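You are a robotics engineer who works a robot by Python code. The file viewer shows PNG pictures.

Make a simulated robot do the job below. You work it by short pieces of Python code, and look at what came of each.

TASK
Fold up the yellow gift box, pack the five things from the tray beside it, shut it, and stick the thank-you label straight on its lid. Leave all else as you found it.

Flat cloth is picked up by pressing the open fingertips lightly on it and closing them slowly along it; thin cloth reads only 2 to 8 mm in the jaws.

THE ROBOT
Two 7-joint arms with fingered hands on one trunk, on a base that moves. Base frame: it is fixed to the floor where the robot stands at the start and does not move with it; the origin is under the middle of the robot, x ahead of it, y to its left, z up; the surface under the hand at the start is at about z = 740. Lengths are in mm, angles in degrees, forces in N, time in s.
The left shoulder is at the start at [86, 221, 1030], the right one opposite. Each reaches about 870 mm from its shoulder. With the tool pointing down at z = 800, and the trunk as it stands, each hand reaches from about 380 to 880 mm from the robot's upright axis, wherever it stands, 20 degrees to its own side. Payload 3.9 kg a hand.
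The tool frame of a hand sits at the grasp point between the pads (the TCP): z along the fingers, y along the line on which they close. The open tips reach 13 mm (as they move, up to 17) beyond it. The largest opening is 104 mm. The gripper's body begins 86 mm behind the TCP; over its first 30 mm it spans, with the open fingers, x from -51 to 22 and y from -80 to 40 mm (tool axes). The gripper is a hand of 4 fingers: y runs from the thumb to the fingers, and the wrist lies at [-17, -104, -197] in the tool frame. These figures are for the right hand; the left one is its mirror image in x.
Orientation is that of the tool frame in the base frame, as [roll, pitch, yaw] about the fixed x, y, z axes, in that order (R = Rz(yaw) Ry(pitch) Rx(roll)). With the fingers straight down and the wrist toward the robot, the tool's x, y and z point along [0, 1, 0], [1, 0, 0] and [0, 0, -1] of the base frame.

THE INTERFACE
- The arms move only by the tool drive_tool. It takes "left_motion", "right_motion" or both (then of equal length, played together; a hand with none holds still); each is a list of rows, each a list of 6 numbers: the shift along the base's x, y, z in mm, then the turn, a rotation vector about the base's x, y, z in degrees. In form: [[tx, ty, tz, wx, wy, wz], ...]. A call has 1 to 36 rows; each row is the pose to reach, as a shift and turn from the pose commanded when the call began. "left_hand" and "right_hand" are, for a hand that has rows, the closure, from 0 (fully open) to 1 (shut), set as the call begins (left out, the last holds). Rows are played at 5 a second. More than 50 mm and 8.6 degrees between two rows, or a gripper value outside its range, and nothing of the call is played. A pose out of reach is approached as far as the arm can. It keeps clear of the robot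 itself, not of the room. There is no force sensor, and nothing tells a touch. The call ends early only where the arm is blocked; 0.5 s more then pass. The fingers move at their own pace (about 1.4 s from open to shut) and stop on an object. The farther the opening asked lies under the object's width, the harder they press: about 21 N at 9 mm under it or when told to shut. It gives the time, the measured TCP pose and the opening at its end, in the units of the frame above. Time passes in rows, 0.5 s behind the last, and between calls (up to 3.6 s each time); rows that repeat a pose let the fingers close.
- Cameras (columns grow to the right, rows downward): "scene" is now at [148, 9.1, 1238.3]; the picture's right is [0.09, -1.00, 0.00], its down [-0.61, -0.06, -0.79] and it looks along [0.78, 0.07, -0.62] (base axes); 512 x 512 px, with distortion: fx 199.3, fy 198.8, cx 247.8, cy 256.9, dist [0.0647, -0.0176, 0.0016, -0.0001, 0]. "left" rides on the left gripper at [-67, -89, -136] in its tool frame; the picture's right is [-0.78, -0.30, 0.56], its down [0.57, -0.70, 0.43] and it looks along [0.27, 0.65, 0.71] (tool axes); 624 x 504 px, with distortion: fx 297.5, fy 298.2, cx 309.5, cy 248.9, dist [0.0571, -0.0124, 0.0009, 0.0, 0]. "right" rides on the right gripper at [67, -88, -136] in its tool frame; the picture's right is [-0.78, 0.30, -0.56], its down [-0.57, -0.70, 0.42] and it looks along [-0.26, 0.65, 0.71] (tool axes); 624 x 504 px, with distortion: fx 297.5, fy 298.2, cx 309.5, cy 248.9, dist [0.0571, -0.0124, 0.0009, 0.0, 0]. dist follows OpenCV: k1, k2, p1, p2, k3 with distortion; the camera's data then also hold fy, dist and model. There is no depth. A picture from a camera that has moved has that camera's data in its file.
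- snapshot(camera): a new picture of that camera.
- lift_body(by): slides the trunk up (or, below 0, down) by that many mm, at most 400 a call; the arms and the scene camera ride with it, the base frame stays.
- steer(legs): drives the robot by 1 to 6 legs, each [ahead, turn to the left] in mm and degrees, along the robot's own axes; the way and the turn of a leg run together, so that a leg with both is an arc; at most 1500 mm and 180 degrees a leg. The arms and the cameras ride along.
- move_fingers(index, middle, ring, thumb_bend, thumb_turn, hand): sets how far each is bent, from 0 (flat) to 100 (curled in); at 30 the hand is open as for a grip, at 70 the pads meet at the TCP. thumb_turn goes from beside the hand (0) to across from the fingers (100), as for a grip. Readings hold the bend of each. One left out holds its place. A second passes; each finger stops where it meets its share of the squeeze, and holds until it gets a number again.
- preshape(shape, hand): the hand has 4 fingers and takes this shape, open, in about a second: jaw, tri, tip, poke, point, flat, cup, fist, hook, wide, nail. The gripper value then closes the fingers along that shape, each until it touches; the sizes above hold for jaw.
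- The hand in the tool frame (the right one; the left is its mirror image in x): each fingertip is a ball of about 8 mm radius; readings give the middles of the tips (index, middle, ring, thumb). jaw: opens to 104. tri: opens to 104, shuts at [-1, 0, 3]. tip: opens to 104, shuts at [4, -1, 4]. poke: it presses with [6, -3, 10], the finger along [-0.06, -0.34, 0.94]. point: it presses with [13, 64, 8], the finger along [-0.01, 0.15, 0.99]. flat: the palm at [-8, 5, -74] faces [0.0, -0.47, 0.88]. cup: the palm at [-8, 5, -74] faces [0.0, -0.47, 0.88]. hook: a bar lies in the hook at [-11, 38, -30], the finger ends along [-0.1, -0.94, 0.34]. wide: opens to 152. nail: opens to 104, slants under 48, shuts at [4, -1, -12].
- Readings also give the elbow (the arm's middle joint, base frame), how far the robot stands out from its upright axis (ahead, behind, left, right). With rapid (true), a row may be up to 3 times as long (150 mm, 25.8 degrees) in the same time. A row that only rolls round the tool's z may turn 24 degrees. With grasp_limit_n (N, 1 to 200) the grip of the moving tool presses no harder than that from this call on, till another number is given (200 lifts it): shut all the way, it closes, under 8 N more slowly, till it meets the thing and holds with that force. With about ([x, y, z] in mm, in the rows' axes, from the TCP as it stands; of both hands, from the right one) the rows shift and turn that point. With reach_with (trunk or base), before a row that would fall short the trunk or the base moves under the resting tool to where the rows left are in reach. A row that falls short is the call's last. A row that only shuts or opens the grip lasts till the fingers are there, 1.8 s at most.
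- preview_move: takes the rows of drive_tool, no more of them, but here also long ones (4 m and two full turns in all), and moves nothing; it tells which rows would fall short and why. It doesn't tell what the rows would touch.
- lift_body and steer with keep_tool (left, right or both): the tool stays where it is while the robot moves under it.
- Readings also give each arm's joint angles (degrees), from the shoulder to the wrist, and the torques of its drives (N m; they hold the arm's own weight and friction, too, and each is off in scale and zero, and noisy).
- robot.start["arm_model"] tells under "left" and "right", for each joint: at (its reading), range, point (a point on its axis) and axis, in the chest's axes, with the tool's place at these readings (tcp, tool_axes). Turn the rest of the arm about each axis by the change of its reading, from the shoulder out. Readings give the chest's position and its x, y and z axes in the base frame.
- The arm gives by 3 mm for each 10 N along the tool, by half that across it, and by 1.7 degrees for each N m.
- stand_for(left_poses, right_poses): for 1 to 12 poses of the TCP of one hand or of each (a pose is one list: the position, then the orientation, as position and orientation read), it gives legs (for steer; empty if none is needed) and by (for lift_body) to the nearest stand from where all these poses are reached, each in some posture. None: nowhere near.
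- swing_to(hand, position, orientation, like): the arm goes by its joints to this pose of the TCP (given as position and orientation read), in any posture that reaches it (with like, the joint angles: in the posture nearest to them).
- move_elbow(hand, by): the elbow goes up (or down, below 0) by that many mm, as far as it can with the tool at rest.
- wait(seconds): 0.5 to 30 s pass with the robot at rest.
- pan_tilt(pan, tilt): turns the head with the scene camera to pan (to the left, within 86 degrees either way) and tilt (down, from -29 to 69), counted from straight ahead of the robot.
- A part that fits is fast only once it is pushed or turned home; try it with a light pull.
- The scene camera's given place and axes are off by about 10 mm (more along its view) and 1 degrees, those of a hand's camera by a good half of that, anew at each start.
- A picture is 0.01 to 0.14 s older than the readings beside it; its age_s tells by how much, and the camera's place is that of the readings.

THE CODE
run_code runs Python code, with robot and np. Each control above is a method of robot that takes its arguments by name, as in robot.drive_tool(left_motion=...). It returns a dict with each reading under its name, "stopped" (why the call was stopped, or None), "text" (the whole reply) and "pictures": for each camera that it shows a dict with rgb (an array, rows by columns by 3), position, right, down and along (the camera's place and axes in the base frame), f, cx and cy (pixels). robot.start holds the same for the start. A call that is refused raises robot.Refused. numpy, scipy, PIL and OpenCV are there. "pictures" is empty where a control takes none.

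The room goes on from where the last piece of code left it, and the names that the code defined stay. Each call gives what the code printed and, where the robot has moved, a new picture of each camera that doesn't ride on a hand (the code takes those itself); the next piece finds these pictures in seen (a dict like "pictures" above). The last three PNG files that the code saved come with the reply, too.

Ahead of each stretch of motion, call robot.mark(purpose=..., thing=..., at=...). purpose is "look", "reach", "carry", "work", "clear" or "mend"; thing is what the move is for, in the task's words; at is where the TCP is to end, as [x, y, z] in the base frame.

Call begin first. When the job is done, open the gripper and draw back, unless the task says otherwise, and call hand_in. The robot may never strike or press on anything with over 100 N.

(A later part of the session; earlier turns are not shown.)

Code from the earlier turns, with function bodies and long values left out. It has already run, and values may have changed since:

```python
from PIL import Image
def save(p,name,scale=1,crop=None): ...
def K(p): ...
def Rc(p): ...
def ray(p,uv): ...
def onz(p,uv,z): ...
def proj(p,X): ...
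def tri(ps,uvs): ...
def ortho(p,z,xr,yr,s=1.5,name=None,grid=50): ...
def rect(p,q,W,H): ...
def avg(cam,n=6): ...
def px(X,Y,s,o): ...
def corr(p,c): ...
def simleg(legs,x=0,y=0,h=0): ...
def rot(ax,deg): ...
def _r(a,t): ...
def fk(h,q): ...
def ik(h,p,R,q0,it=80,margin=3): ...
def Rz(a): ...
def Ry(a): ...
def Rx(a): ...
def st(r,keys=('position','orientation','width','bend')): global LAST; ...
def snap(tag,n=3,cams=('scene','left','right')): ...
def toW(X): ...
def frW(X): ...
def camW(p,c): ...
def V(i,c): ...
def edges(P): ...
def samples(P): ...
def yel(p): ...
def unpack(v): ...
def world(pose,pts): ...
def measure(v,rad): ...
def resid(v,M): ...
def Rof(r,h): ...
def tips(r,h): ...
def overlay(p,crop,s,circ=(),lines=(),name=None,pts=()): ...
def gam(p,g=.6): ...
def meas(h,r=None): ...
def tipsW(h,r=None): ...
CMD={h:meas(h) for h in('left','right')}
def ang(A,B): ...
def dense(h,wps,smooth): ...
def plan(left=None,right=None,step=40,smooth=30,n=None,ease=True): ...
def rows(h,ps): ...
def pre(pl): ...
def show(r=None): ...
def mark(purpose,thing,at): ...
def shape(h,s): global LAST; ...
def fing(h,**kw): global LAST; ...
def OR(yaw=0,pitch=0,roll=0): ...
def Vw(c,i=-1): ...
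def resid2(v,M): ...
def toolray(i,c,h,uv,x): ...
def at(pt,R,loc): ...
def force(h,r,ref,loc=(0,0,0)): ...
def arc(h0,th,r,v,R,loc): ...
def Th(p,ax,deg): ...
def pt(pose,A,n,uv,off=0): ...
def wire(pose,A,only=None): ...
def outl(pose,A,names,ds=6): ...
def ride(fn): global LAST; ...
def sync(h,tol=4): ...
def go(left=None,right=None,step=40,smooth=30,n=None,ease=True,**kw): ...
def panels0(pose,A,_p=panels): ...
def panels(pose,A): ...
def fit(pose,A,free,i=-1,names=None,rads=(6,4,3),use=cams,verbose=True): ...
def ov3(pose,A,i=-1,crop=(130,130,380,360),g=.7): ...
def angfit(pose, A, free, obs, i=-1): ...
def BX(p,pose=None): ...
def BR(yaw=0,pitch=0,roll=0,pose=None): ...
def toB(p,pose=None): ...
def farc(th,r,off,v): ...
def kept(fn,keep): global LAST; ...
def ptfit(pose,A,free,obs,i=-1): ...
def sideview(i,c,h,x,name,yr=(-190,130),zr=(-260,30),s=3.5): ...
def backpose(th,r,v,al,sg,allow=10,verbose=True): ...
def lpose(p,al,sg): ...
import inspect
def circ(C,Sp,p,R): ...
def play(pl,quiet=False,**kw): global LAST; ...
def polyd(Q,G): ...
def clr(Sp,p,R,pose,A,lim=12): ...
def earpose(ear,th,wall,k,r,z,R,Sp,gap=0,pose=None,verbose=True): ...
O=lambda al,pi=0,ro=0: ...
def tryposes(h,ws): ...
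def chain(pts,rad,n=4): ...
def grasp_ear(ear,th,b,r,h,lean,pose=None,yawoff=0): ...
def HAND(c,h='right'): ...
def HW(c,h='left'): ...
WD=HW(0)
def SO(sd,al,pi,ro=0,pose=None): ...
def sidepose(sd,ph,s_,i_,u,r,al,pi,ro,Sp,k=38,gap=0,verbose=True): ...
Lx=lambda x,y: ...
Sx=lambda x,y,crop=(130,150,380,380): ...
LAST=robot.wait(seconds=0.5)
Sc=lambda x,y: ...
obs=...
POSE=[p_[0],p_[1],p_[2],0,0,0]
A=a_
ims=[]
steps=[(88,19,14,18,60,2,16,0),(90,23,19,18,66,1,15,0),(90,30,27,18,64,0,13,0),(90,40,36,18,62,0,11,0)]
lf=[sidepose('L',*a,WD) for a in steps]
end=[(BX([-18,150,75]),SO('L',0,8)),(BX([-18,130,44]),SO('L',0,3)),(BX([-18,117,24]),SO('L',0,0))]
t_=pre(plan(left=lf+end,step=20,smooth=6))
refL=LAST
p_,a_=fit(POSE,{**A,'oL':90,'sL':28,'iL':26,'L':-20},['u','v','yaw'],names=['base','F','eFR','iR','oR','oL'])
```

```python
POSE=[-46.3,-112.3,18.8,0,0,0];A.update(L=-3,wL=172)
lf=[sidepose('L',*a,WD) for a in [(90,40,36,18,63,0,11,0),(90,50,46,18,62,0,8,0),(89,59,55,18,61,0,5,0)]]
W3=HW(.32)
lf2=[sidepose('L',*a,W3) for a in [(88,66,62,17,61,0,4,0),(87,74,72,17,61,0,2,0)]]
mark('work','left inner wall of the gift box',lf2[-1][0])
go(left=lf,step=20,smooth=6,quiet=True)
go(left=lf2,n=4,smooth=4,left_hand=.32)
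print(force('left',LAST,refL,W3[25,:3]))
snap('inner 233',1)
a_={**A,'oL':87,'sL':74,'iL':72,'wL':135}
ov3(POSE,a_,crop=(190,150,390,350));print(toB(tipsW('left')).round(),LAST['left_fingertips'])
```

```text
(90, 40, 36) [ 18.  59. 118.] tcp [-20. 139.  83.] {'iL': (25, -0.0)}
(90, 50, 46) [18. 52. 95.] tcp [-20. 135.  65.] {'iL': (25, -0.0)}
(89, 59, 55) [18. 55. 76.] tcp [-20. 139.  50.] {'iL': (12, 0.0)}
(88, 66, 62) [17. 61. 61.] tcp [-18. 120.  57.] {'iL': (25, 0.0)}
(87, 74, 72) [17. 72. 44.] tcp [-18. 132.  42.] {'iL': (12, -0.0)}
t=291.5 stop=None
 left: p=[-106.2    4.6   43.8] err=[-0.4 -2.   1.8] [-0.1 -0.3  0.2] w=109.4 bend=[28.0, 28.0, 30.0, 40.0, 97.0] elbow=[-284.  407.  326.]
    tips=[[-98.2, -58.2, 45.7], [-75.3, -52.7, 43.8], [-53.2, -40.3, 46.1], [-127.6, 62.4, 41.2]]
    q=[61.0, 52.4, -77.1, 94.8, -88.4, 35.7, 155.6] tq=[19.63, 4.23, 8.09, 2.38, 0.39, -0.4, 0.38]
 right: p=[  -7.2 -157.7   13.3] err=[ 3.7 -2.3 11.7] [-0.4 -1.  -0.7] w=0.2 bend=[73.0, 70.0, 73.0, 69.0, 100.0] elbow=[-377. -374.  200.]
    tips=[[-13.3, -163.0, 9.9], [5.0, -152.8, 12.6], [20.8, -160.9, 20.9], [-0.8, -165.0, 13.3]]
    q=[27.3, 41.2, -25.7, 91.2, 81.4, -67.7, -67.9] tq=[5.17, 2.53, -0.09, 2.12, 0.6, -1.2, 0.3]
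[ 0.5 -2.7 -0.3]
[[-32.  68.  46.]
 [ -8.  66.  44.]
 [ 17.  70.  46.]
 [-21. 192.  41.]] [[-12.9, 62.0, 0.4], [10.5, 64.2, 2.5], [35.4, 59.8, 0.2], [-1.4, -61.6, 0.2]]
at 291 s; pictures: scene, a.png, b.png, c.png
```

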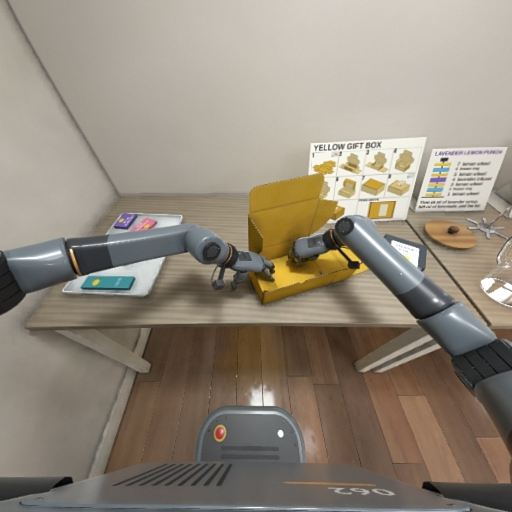

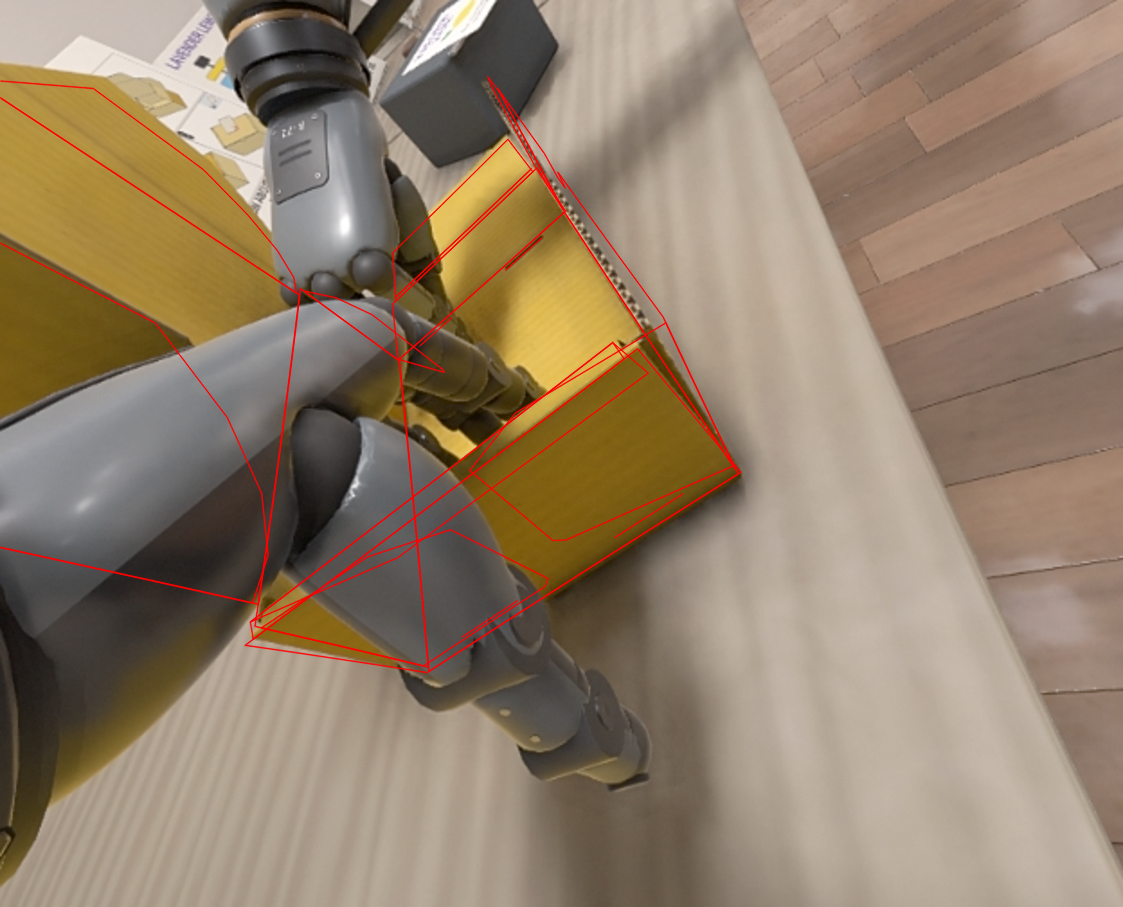

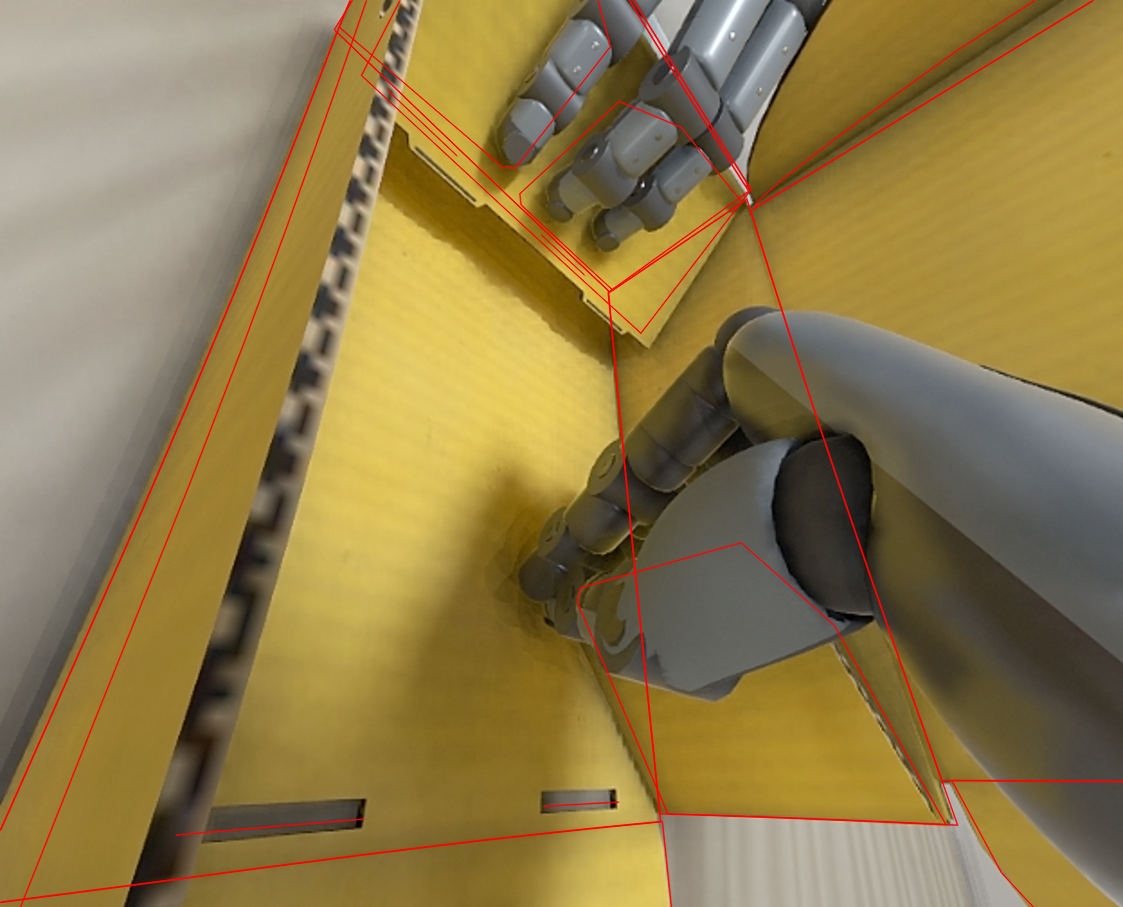

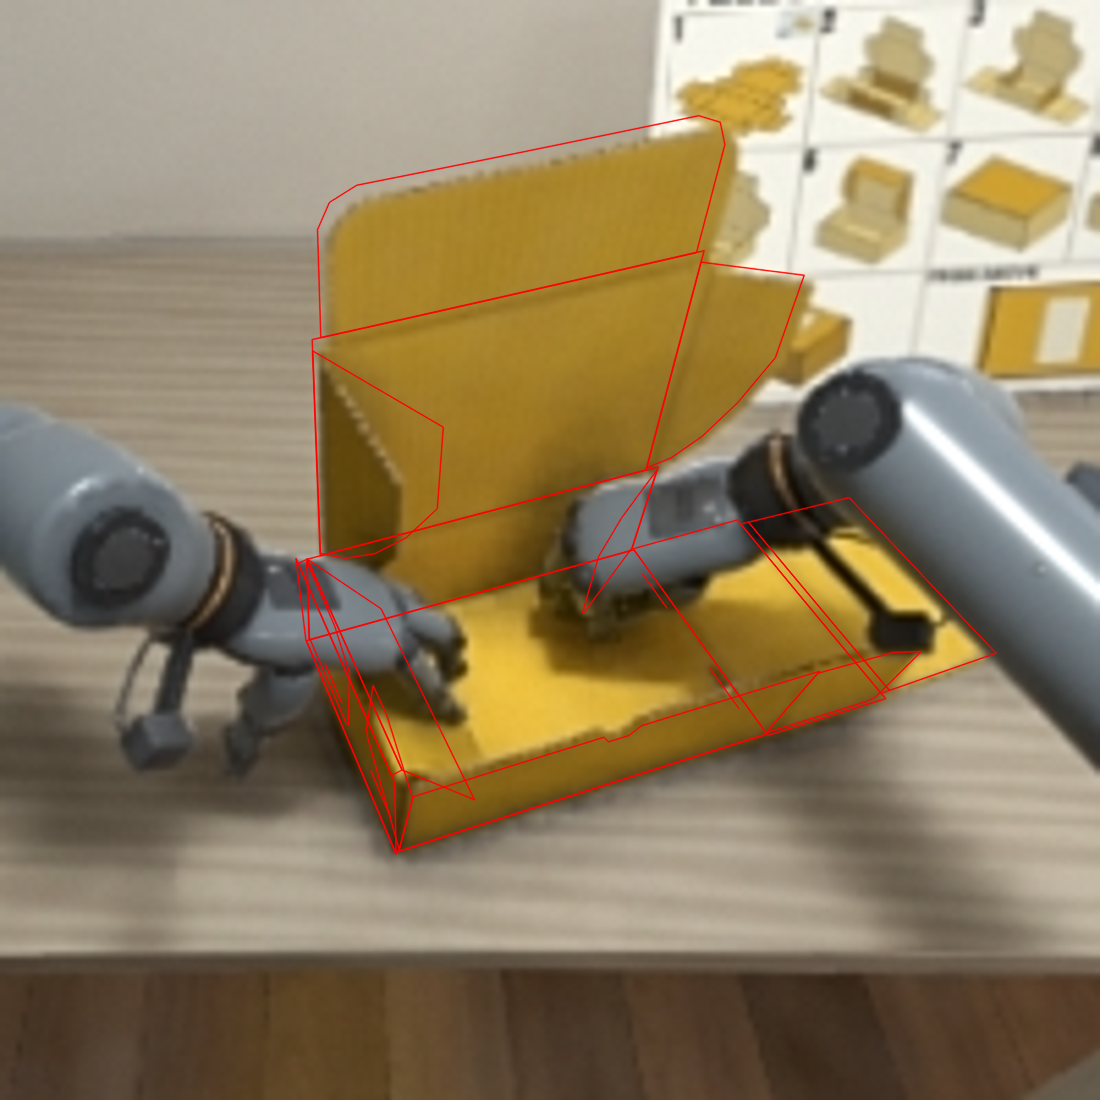

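```python
g=(BX([-17,118,27]),SO('L',0,0))
mark('work','left inner wall of the gift box',g[0])
pl=plan(left=[g],n=7,ease=False);pl['left']+=[pl['left'][-1]]*2
assert pre(pl).startswith('every')
play(pl,left_hand=1.0,grasp_limit_n=200)
print(force('left',LAST,refL),LAST['left_fingertips'],toB(tipsW('left')).round(1))
snap('inner shut',2)
A.update(oL=90,sL=90,iL=90,wL=108,F=88,L=0,eBL=90,eFL=90)
overlay(gam(V(-1,'right'),.7),(190,0,450,210),4.3,name='b.png');overlay(gam(V(-1,'right'),.7),(190,0,450,210),4.3,lines=wire(POSE,A),name='c.png');overlay(gam(V(-1,'left'),.7),(0,0,624,504),1.8,lines=wire(POSE,A),name='a.png');
```

```text
t=293.8 stop=None
 left: p=[-100.1   -7.8   28.7] err=[ 0.4 -1.7  1.7] [-0.2 -0.5  0.1] w=80.4 bend=[43.0, 41.0, 32.0, 38.0, 99.0] elbow=[-273.  385.  319.]
    tips=[[-96.3, -52.7, 23.4], [-75.5, -48.3, 24.7], [-48.0, -50.7, 28.3], [-114.4, 33.5, 23.9]]
    q=[62.2, 48.0, -78.5, 90.6, -90.2, 36.7, 157.1] tq=[19.69, 4.8, 8.75, 2.46, 0.4, -0.74, 0.28]
 right: p=[  -7.2 -157.6   13.3] err=[ 3.6 -2.2 11.7] [-0.4 -1.  -0.7] w=0.2 bend=[73.0, 70.0, 73.0, 69.0, 100.0] elbow=[-377. -374.  200.]
    tips=[[-13.4, -162.9, 9.9], [4.9, -152.7, 12.6], [20.7, -160.8, 20.9], [-0.8, -164.9, 13.3]]
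    q=[27.3, 41.2, -25.7, 91.2, 81.4, -67.7, -68.0] tq=[4.86, 2.85, -0.09, 2.07, 0.57, -1.15, 0.29]
[-0.7 -2.6 -2.1] [[-11.1, 43.7, 5.5], [10.0, 46.3, 4.4], [35.3, 57.5, 1.1], [-0.2, -43.7, 4.5]] [[-28.2  72.5  23.4]
 [ -7.1  70.   24.7]
 [ 18.2  58.9  28.3]
 [-17.5 159.9  23.9]]
at 297 s; pictures: scene, b.png, c.png, a.png
```

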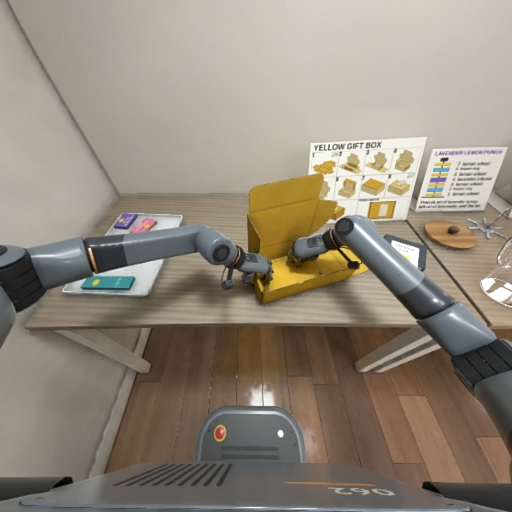

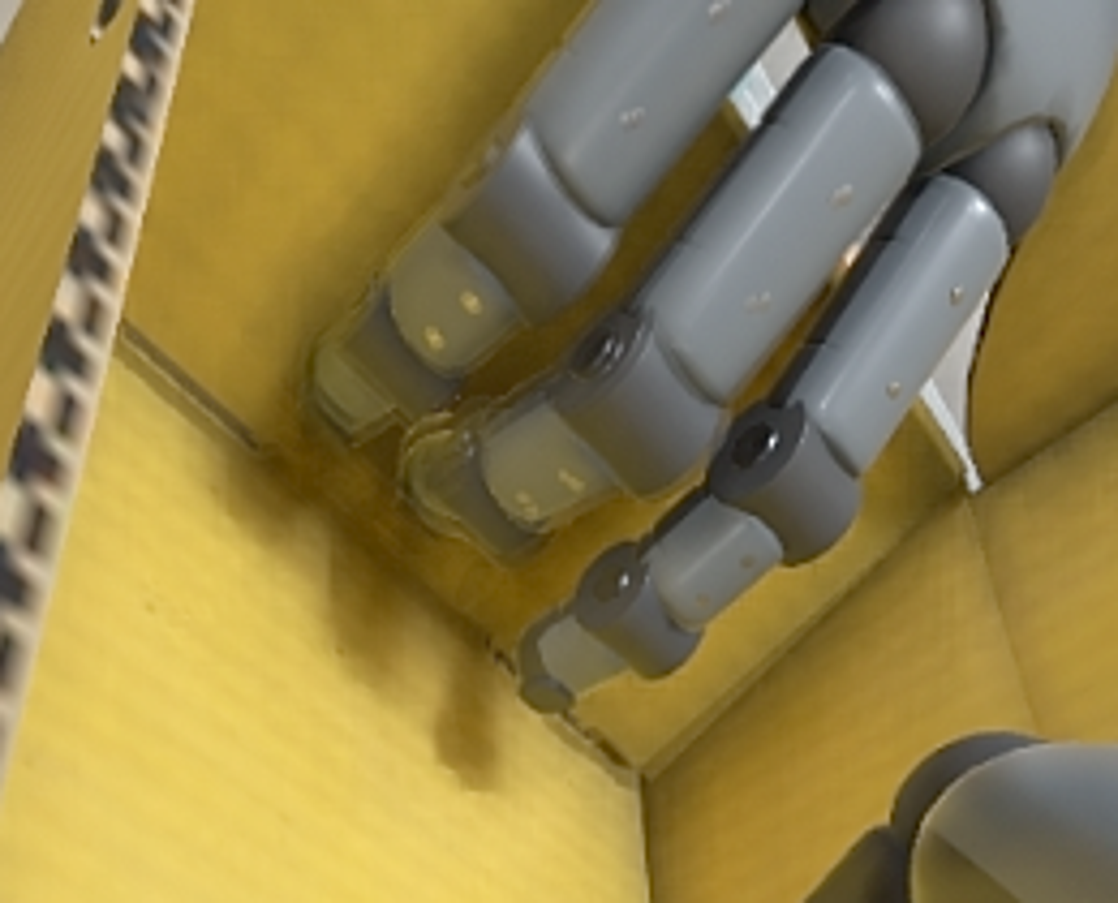

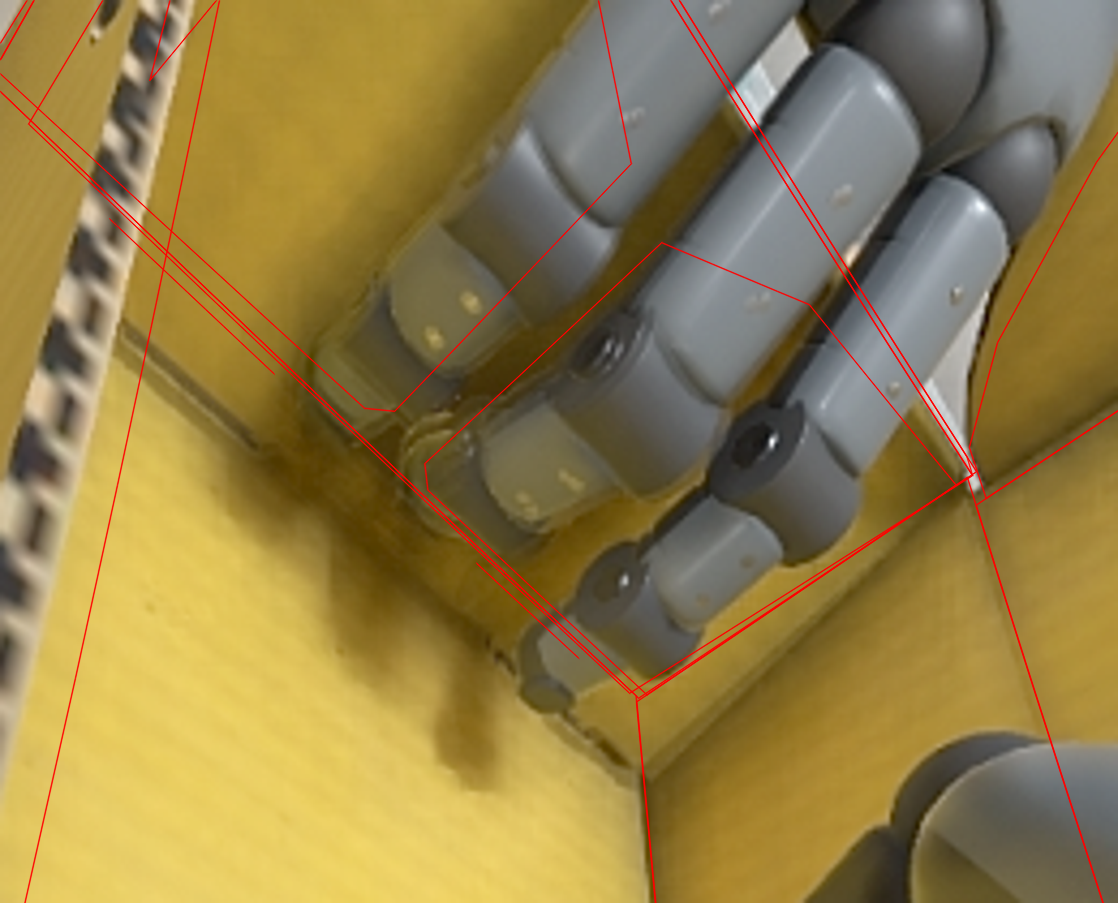

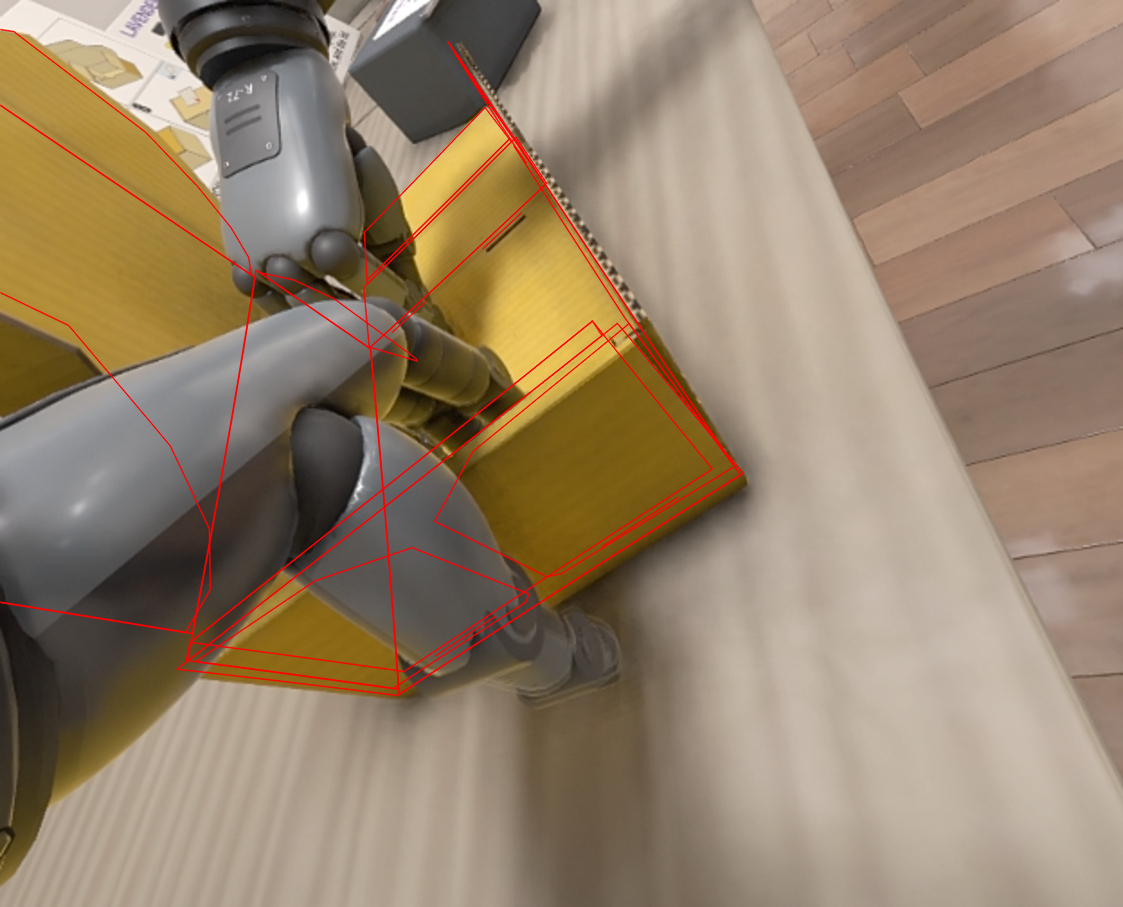

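```python
LAST=robot.wait(seconds=0.5);show()
print(LAST['left_fingertips'],toB(tipsW('left')).round(1))
snap('inner shut2',1)
overlay(gam(V(-1,'right'),.7),(190,0,450,210),4.3,lines=wire(POSE,A),name='c.png');overlay(gam(V(-1,'left'),.7),(0,0,624,504),1.8,lines=wire(POSE,A),name='a.png');
```

```text
t=297.7 stop=None
 left: p=[-98.8  -9.1  29. ] err=[ 1.6 -3.1  2. ] [-0.2 -0.6  0.2] w=28.7 bend=[59.0, 59.0, 36.0, 61.0, 100.0] elbow=[-269.  388.  322.]
    tips=[[-99.9, -31.7, 25.4], [-81.1, -25.8, 25.7], [-49.5, -47.5, 29.8], [-103.6, 5.4, 28.2]]
    q=[62.2, 47.9, -78.6, 90.5, -90.4, 36.5, 157.3] tq=[18.93, 5.41, 8.19, 2.98, 0.44, 0.1, 0.23]
 right: p=[  -6.4 -156.3   13.8] err=[ 4.5 -0.9 12.2] [-0.1 -0.7 -0.5] w=0.2 bend=[73.0, 70.0, 73.0, 69.0, 100.0] elbow=[-377. -374.  200.]
    tips=[[-12.5, -161.6, 10.4], [5.8, -151.4, 13.1], [21.7, -159.4, 21.2], [-1.4, -163.1, 13.2]]
    q=[27.3, 41.1, -25.7, 91.3, 81.6, -67.8, -67.8] tq=[5.08, 4.76, 1.07, 0.43, -0.34, -1.12, 0.03]
[[-8.4, 20.9, 3.7], [11.3, 21.5, 3.6], [34.1, 52.3, -0.1], [0.2, -15.3, 0.7]] [[-24.8  93.6  25.4]
 [ -5.1  93.1  25.7]
 [ 17.8  62.4  29.8]
 [-16.3 129.9  28.2]]
at 298 s; pictures: scene, c.png, a.png
```

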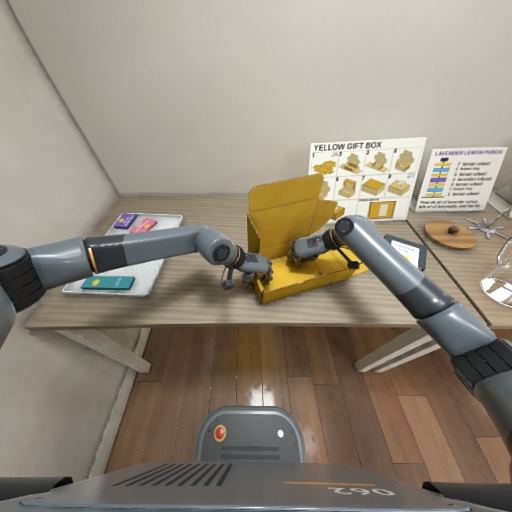

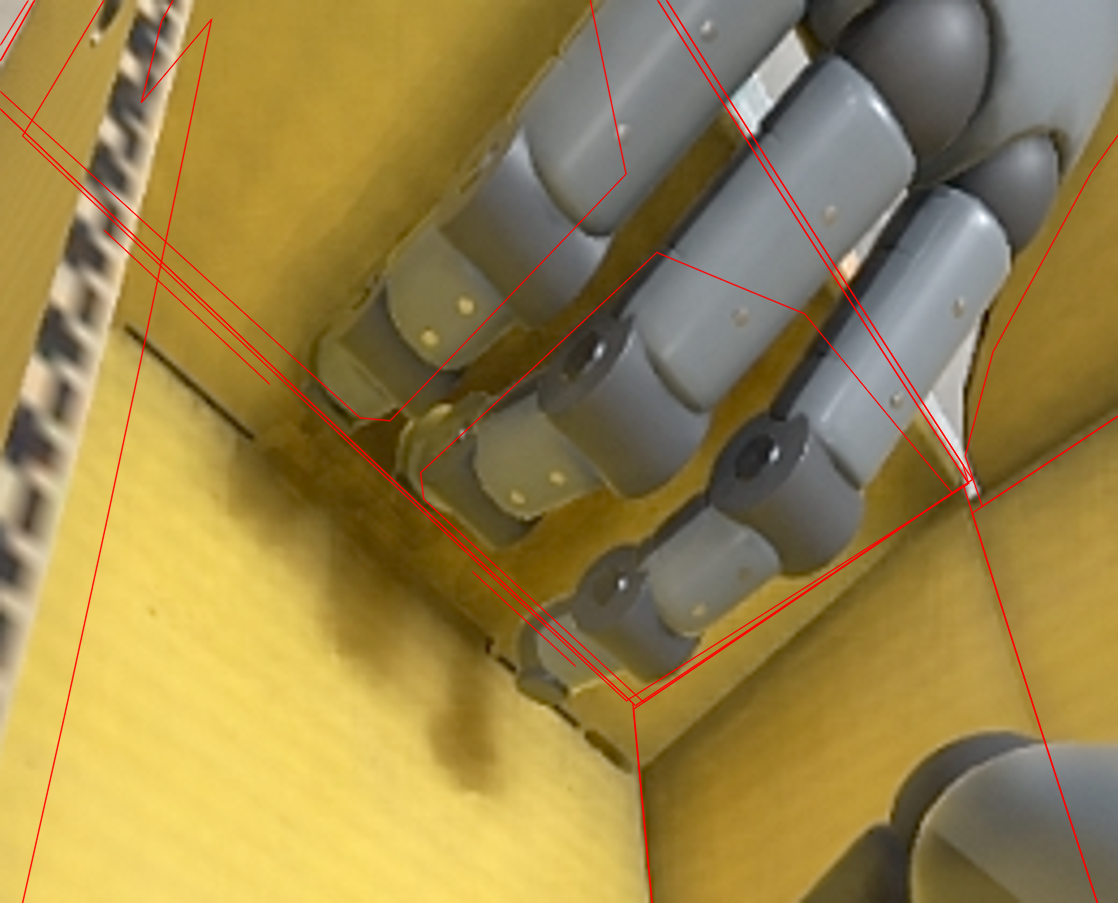

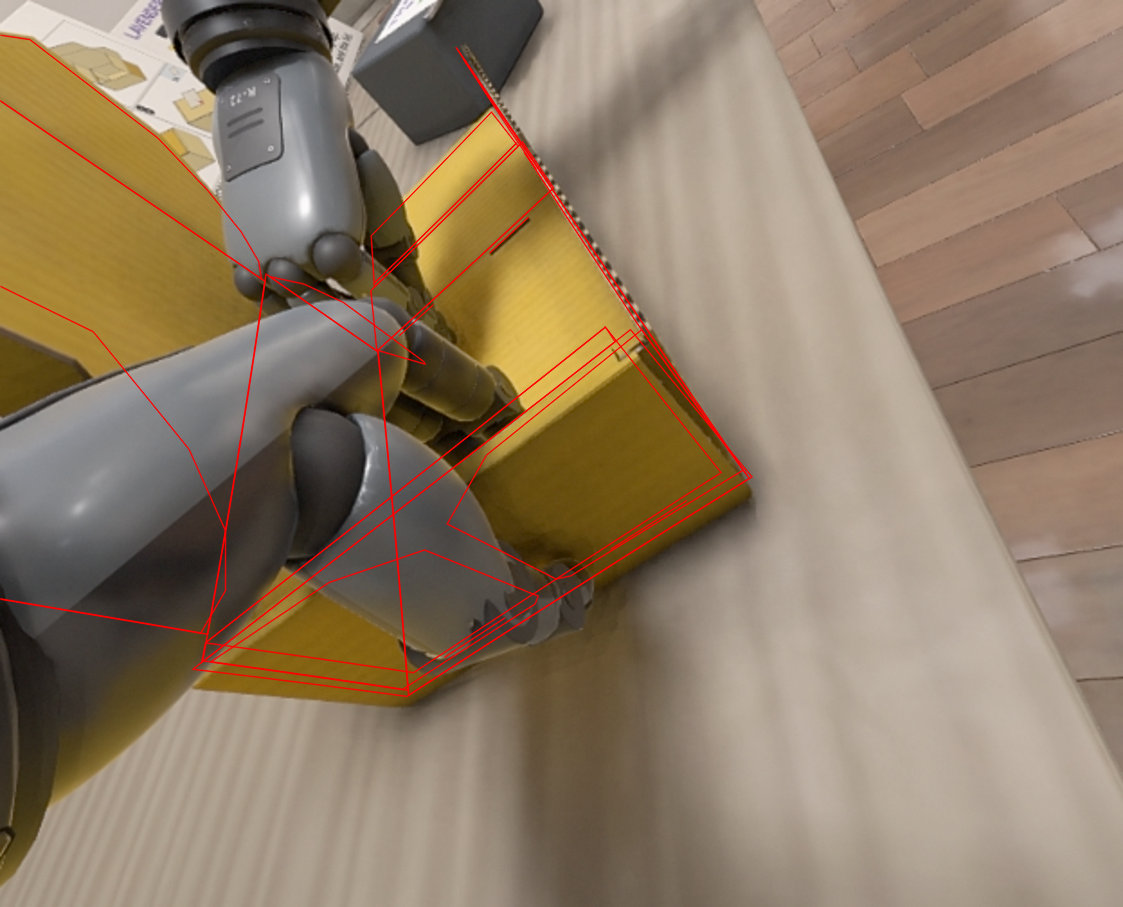

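```python
LAST=robot.wait(seconds=1.0);show()
print(LAST['left_fingertips'],toB(tipsW('left')).round(1))
snap('inner shut3',2)
p_,a_=fit(POSE,A,['u','v','yaw'],names=['base','F','eFR','iR','oR','oL'])
overlay(gam(V(-1,'right'),.7),(190,0,450,210),4.3,lines=wire(p_,A),name='c.png');overlay(gam(V(-1,'left'),.7),(80,120,440,420),3,lines=wire(p_,A),name='a.png');
```

```text
t=298.7 stop=None
 left: p=[-99.7  -6.6  27.1] err=[ 0.7 -0.5  0.1] [-0.2 -0.5  0.2] w=24.4 bend=[63.0, 62.0, 44.0, 61.0, 100.0] elbow=[-271.  388.  320.]
    tips=[[-101.6, -25.4, 23.2], [-83.1, -20.0, 24.5], [-55.4, -36.0, 28.3], [-104.1, 7.3, 26.2]]
    q=[62.2, 48.0, -78.6, 90.6, -90.4, 36.6, 157.3] tq=[20.08, 4.42, 9.33, 3.23, 0.59, -0.86, 0.26]
 right: p=[  -6.4 -156.3   13.8] err=[ 4.5 -0.9 12.2] [-0.1 -0.7 -0.5] w=0.2 bend=[73.0, 70.0, 73.0, 69.0, 100.0] elbow=[-377. -374.  200.]
    tips=[[-12.5, -161.6, 10.4], [5.8, -151.4, 13.1], [21.7, -159.4, 21.2], [-1.4, -163.1, 13.2]]
    q=[27.3, 41.1, -25.7, 91.2, 81.6, -67.8, -67.8] tq=[4.84, 4.2, 0.45, 1.38, -0.11, -1.0, 0.06]
[[-7.9, 17.1, 4.0], [11.3, 18.1, 2.8], [32.3, 42.2, -0.7], [0.4, -14.6, 0.8]] [[-24.3 100.1  23.2]
 [ -5.1  99.2  24.5]
 [ 16.   75.2  28.3]
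 [-16.1 131.9  26.2]]
{'u': -45.7, 'v': -109.8, 'yaw': 18.1} {'scene': 121, 'left': 103, 'right': 74} med 0.2
at 300 s; pictures: scene, c.png, a.png
```

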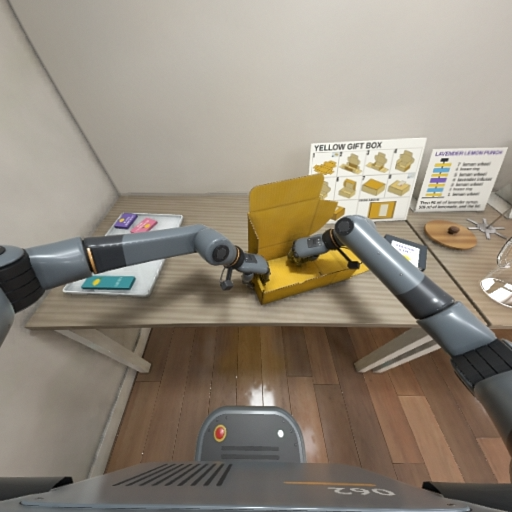

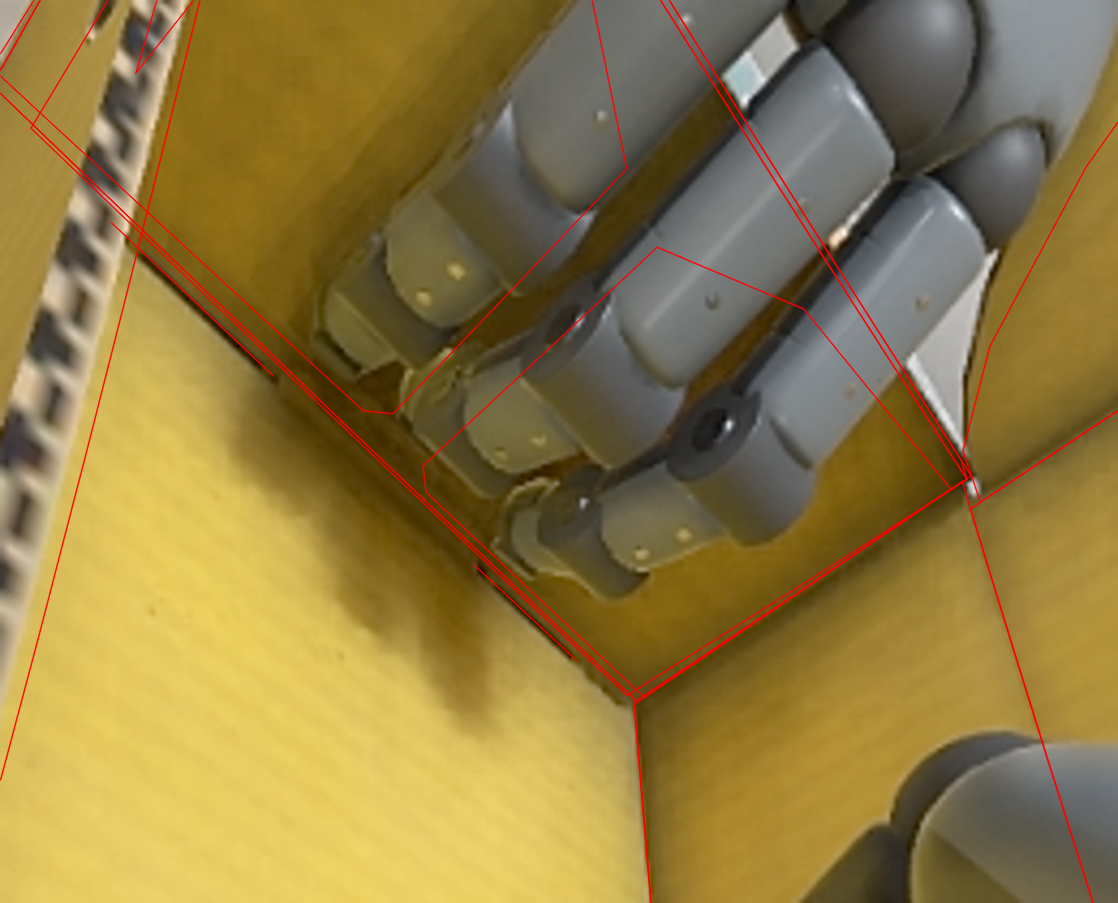

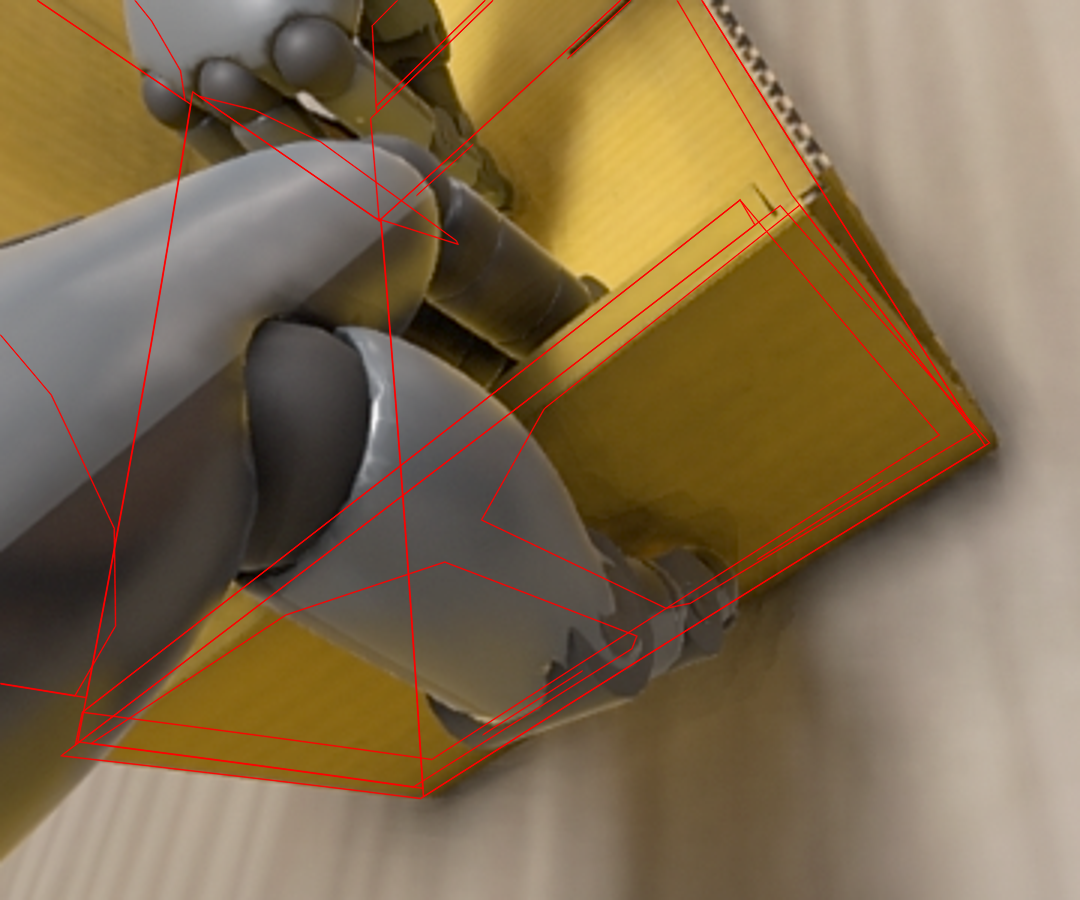

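```python
POSE=p_;refL=LAST
g2=(CMD['left'][0]+[0,0,-6],CMD['left'][1])
mark('work','tabs of the left wall into their slots',g2[0])
go(left=[g2],n=2)
print(LAST['left_fingertips'],toB(tipsW('left')).round(1),force('left',LAST,refL))
snap('left pressed',3)
Image.fromarray(np.vstack([overlay(gam(V(i,'right'),.6),(205,45,355,175),6)[:, :] for i in(-2,-1)])).save('c.png')
```

```text
t=301.0 stop=None
 left: p=[-101.7   -3.4   26.3] err=[-1.3  2.7  5.3] [-0.2 -0.3  0.2] w=12.1 bend=[70.0, 69.0, 60.0, 65.0, 100.0] elbow=[-272.  388.  320.]
    tips=[[-105.7, -15.9, 23.5], [-88.0, -9.9, 23.8], [-65.4, -12.0, 26.7], [-104.8, 6.1, 25.2]]
    q=[62.0, 48.1, -78.6, 90.4, -90.1, 36.8, 156.9] tq=[18.12, 1.93, 7.5, 2.28, 0.25, -2.39, 0.28]
 right: p=[  -6.4 -156.3   13.8] err=[ 4.5 -0.9 12.2] [-0.4 -0.9 -0.5] w=0.2 bend=[73.0, 70.0, 73.0, 69.0, 100.0] elbow=[-378. -373.  199.]
    tips=[[-12.5, -161.6, 10.4], [5.8, -151.4, 13.1], [21.6, -159.4, 21.3], [-1.4, -163.1, 13.3]]
    q=[27.3, 41.0, -25.7, 91.0, 81.6, -67.7, -68.0] tq=[5.11, 3.32, 0.22, 2.07, 0.48, -1.33, 0.22]
[[-7.9, 10.5, 2.8], [10.8, 10.6, 2.6], [31.5, 20.0, -0.2], [0.2, -10.0, 1.1]] [[-27.8 107.9  23.5]
 [ -9.1 108.1  23.8]
 [ 11.7  99.   26.7]
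 [-20.1 128.5  25.2]] [-6.1 10.7 10.2]
at 301 s; pictures: scene, c.png
```

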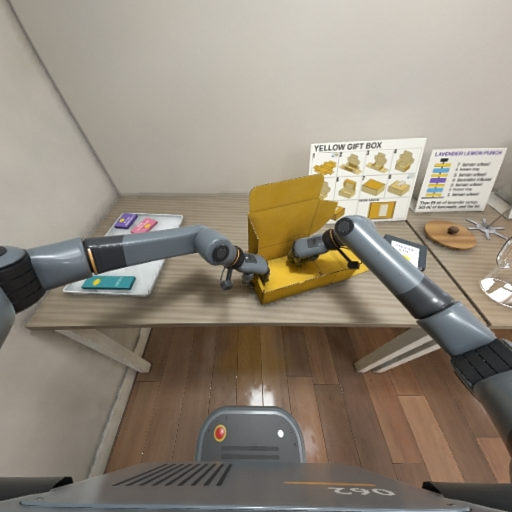

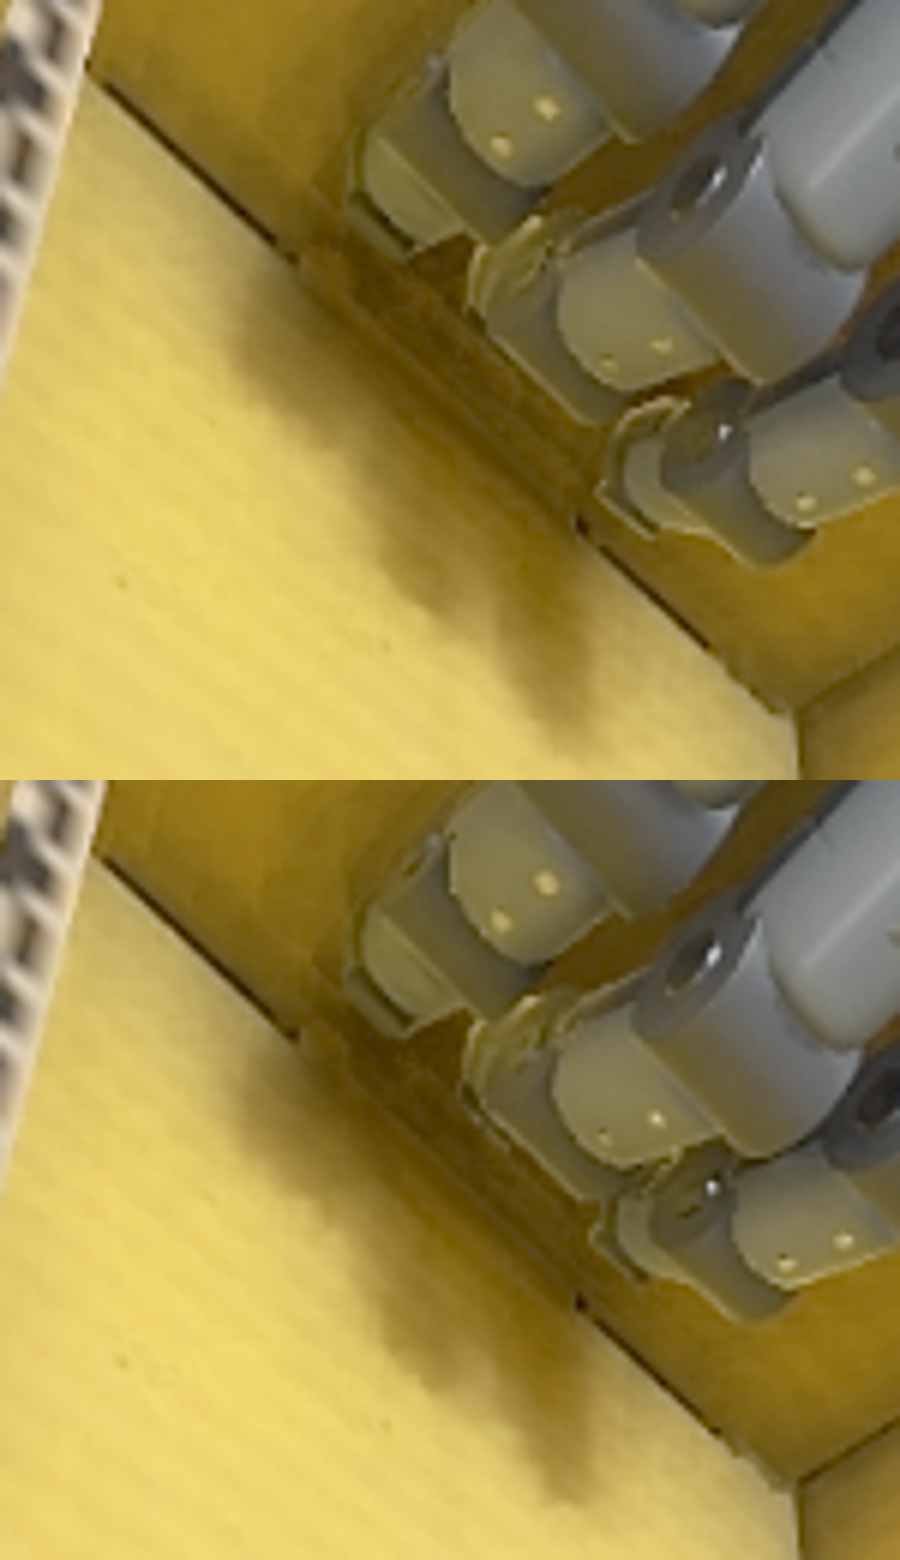

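```python
def boxmove(h,pose0,pose1,dz=0,dyaw=None):
    p,R=CMD[h];b=toB(p,pose0);return (BX(b,pose1)+[0,0,dz],Rz(pose1[2]-pose0[2] if dyaw is None else dyaw)@R)
print(POSE,[l for l in LAST['text'].split('\n') if 'allow' in l])
for tgt in([-76,0,-24],[-76,60,-24],[-70,20,-10],[-60,0,0]):
    mid=[POSE[0]-5,POSE[1]+70,POSE[2]-8]
    w=[boxmove('left',POSE,mid,6),boxmove('left',POSE,tgt,6)]
    print(tgt,pre(plan(left=w,step=30)).split('\n')[0][:200])
```

```text
[-45.684316252892046, -109.81041981154928, 18.127999663356576, 0, 0, 0] ["left joints allow a turn about the tool's z of: [360.0, 0.0]"]
[-76, 0, -24] every row is in reach
[-76, 60, -24] every row is in reach
[-70, 20, -10] every row is in reach
[-60, 0, 0] every row is in reach
at 301 s; pictures: scene
```

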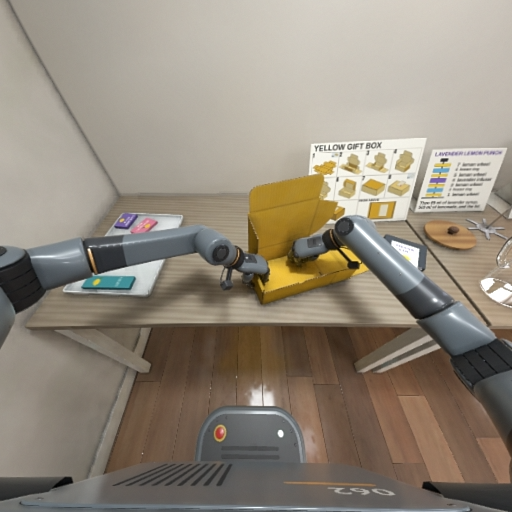

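```python
WR=HW(0,'right');RRW=WR[38,:3];RIW=WR[12,:3]
P_now=list(POSE);A_now=dict(A)
def right_run(verbose=False):
    ef=[earpose('eFR',th,w,k,r,z,SO('R',al,2),WR,gap=g,verbose=verbose) for th,w,k,r,z,al,g in[(0,86,38,58,36,6,7),(30,89,38,56,35,4,0),(58,88,38,60,34,2,0),(78,86,25,50,33,0,0),(95,85,25,62,33,0,0),(118,84,12,52,35,-2,0),(143,83,12,55,35,-3,0)]]
    out=[at(BX(p),SO('R',al,pi,ro),RRW) for p,al,pi,ro in[([5,-135,40],-3,4,0),([-40,-215,50],-14,22,0),([-90,-275,45],-21,45,4),([-108,-290,-8],-21,58,8),([-90,-282,-20],-21,60,8)]]
    under=sidepose('R',0,0,0,-52,56,-21,60,8,WR,gap=7,verbose=verbose)
    lf=[sidepose('R',*a,WR,verbose=verbose) for a in[(5,0,0,-50,56,-21,59,8),(16,1,1,-44,57,-22,54,9),(32,2,2,-42,59,-18,42,8),(48,3,3,-40,60,-4,30,7),(62,4,4,-25,60,8,22,6),(76,6,6,5,60,8,18,3),(88,10,10,28,60,3,18,1)]]
    end=[(BX([0,-150,90]),SO('R',0,10)),(BX([0,-132,42]),SO('R',0,2)),(BX([0,-118,27]),SO('R',0,0))]
    return ef,out,under,lf,end
for tgt in([-76,-20,-24],[-76,30,-24],[-76,80,-24],[-60,30,-28]):
    POSE=tgt+[0,0,0];A={**A_now,'B':84,'F':85,'eBR':88,'L':0}
    ef,out,under,lf,end=right_run()
    ws=[(BX([10,-70,130],P_now),CMD['right'][1]),at(BX([-110,-185,100]),SO('R',6,2),RRW)]+ef+out+[under]+lf+end
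    print(tgt,len(ws),tryposes('right',ws).split('\n')[0][:260])
POSE=P_now;A=A_now
```

```text
[-76, -20, -24] 25 right hand would fall short: row 2, 7, 8, 9, 10, 11, 12, 13, 14, 15, 16, 17, 18, 19, 20, 21, 22, 23, 24, 25 (row 2: joint 4, 5 at its end (1 is at the shoulder); short by 23.0 mm and 1.0 degrees; another posture of the arm reaches the last pose; with reach_wit
[-76, 30, -24] 25 right hand would fall short: row 2, 3 (row 2: joint 4 at its end (1 is at the shoulder); short by 84.0 mm and 6.0 degrees; another posture of the arm reaches the last pose; with reach_with the robot looks for a place from which the rows are in reach)
[-76, 80, -24] 25 right hand would fall short: row 2, 3 (row 2: joint 4, 6 at its end (1 is at the shoulder); short by 75.0 mm and 5.0 degrees; another posture of the arm reaches the last pose; with reach_with the robot looks for a place from which the rows are in reach)
[-60, 30, -28] 25 right hand would fall short: row 2, 3 (row 2: joint 4, 6 at its end (1 is at the shoulder); short by 75.0 mm and 5.0 degrees; another posture of the arm reaches the last pose; with reach_with the robot looks for a place from which the rows are in reach)
at 301 s; pictures: scene
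```

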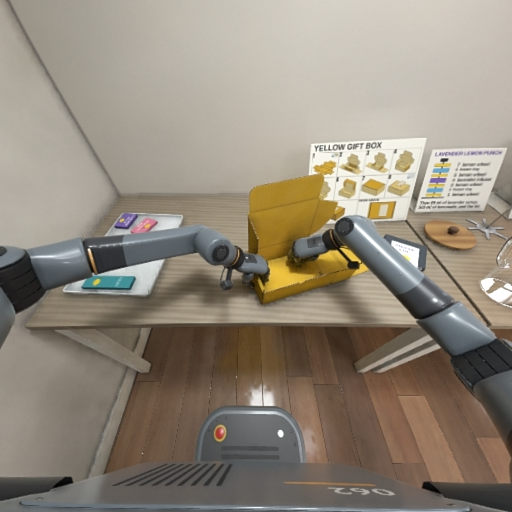

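```python
def efR(als,pis,verbose=False):
    return [earpose('eFR',th,w,k,r,z,SO('R',al,pi),WR,gap=g,verbose=verbose) for (th,w,k,r,z,g),al,pi in zip([(0,86,38,58,36,9),(30,89,38,56,35,0),(58,88,38,60,34,0),(78,86,25,50,33,0),(95,85,25,62,33,0),(118,84,12,52,35,0),(143,83,12,55,35,0)],als,pis)]
for tgt in([-76,30,-24],[-76,70,-24],[-76,110,-24]):
  for als in([22,16,8,3,0,-2,-3],[8,5,2,0,0,-2,-3]):
    POSE=tgt+[0,0,0];A={**A_now,'B':84,'F':85,'eBR':88,'L':0}
    _,out,under,lf,end=right_run();ef=efR(als,[0]*7)
    ws=[(BX([10,-70,130],P_now),CMD['right'][1]),at(BX([-30,-230,80]),SO('R',als[0],0),RRW),at(BX([-100,-215,40]),SO('R',als[0],0),RRW)]+ef+out+[under]+lf+end
    print(tgt,als[0],tryposes('right',ws).split('\n')[0][:200])
POSE=P_now;A=A_now
```

```text
[-76, 30, -24] 22 every row is in reach
[-76, 30, -24] 8 right hand would fall short: row 7, 8, 9, 10, 11, 12, 13, 14, 15, 16, 17, 18, 19, 20, 25, 26 (row 7: joint 2 at its end (1 is at the shoulder); short by 4.0 mm and 1.0 degrees; another posture of the 
[-76, 70, -24] 22 every row is in reach
[-76, 70, -24] 8 right hand would fall short: row 3, 4 (row 3: joint 4, 6 at its end (1 is at the shoulder); short by 42.0 mm and 0.0 degrees; another posture of the arm reaches the last pose; with reach_with the robo
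[-76, 110, -24] 22 right hand would fall short: row 20 (row 20: joint 4 at its end (1 is at the shoulder); short by 8.0 mm and 3.0 degrees; another posture of the arm reaches the last pose; with reach_with the robot loo
[-76, 110, -24] 8 right hand would fall short: row 3, 4, 20 (row 3: the arm would meet the robot's body; short by 54.0 mm and 0.0 degrees; another posture of the arm reaches the last pose; with reach_with the robot loo
at 301 s; pictures: scene
```

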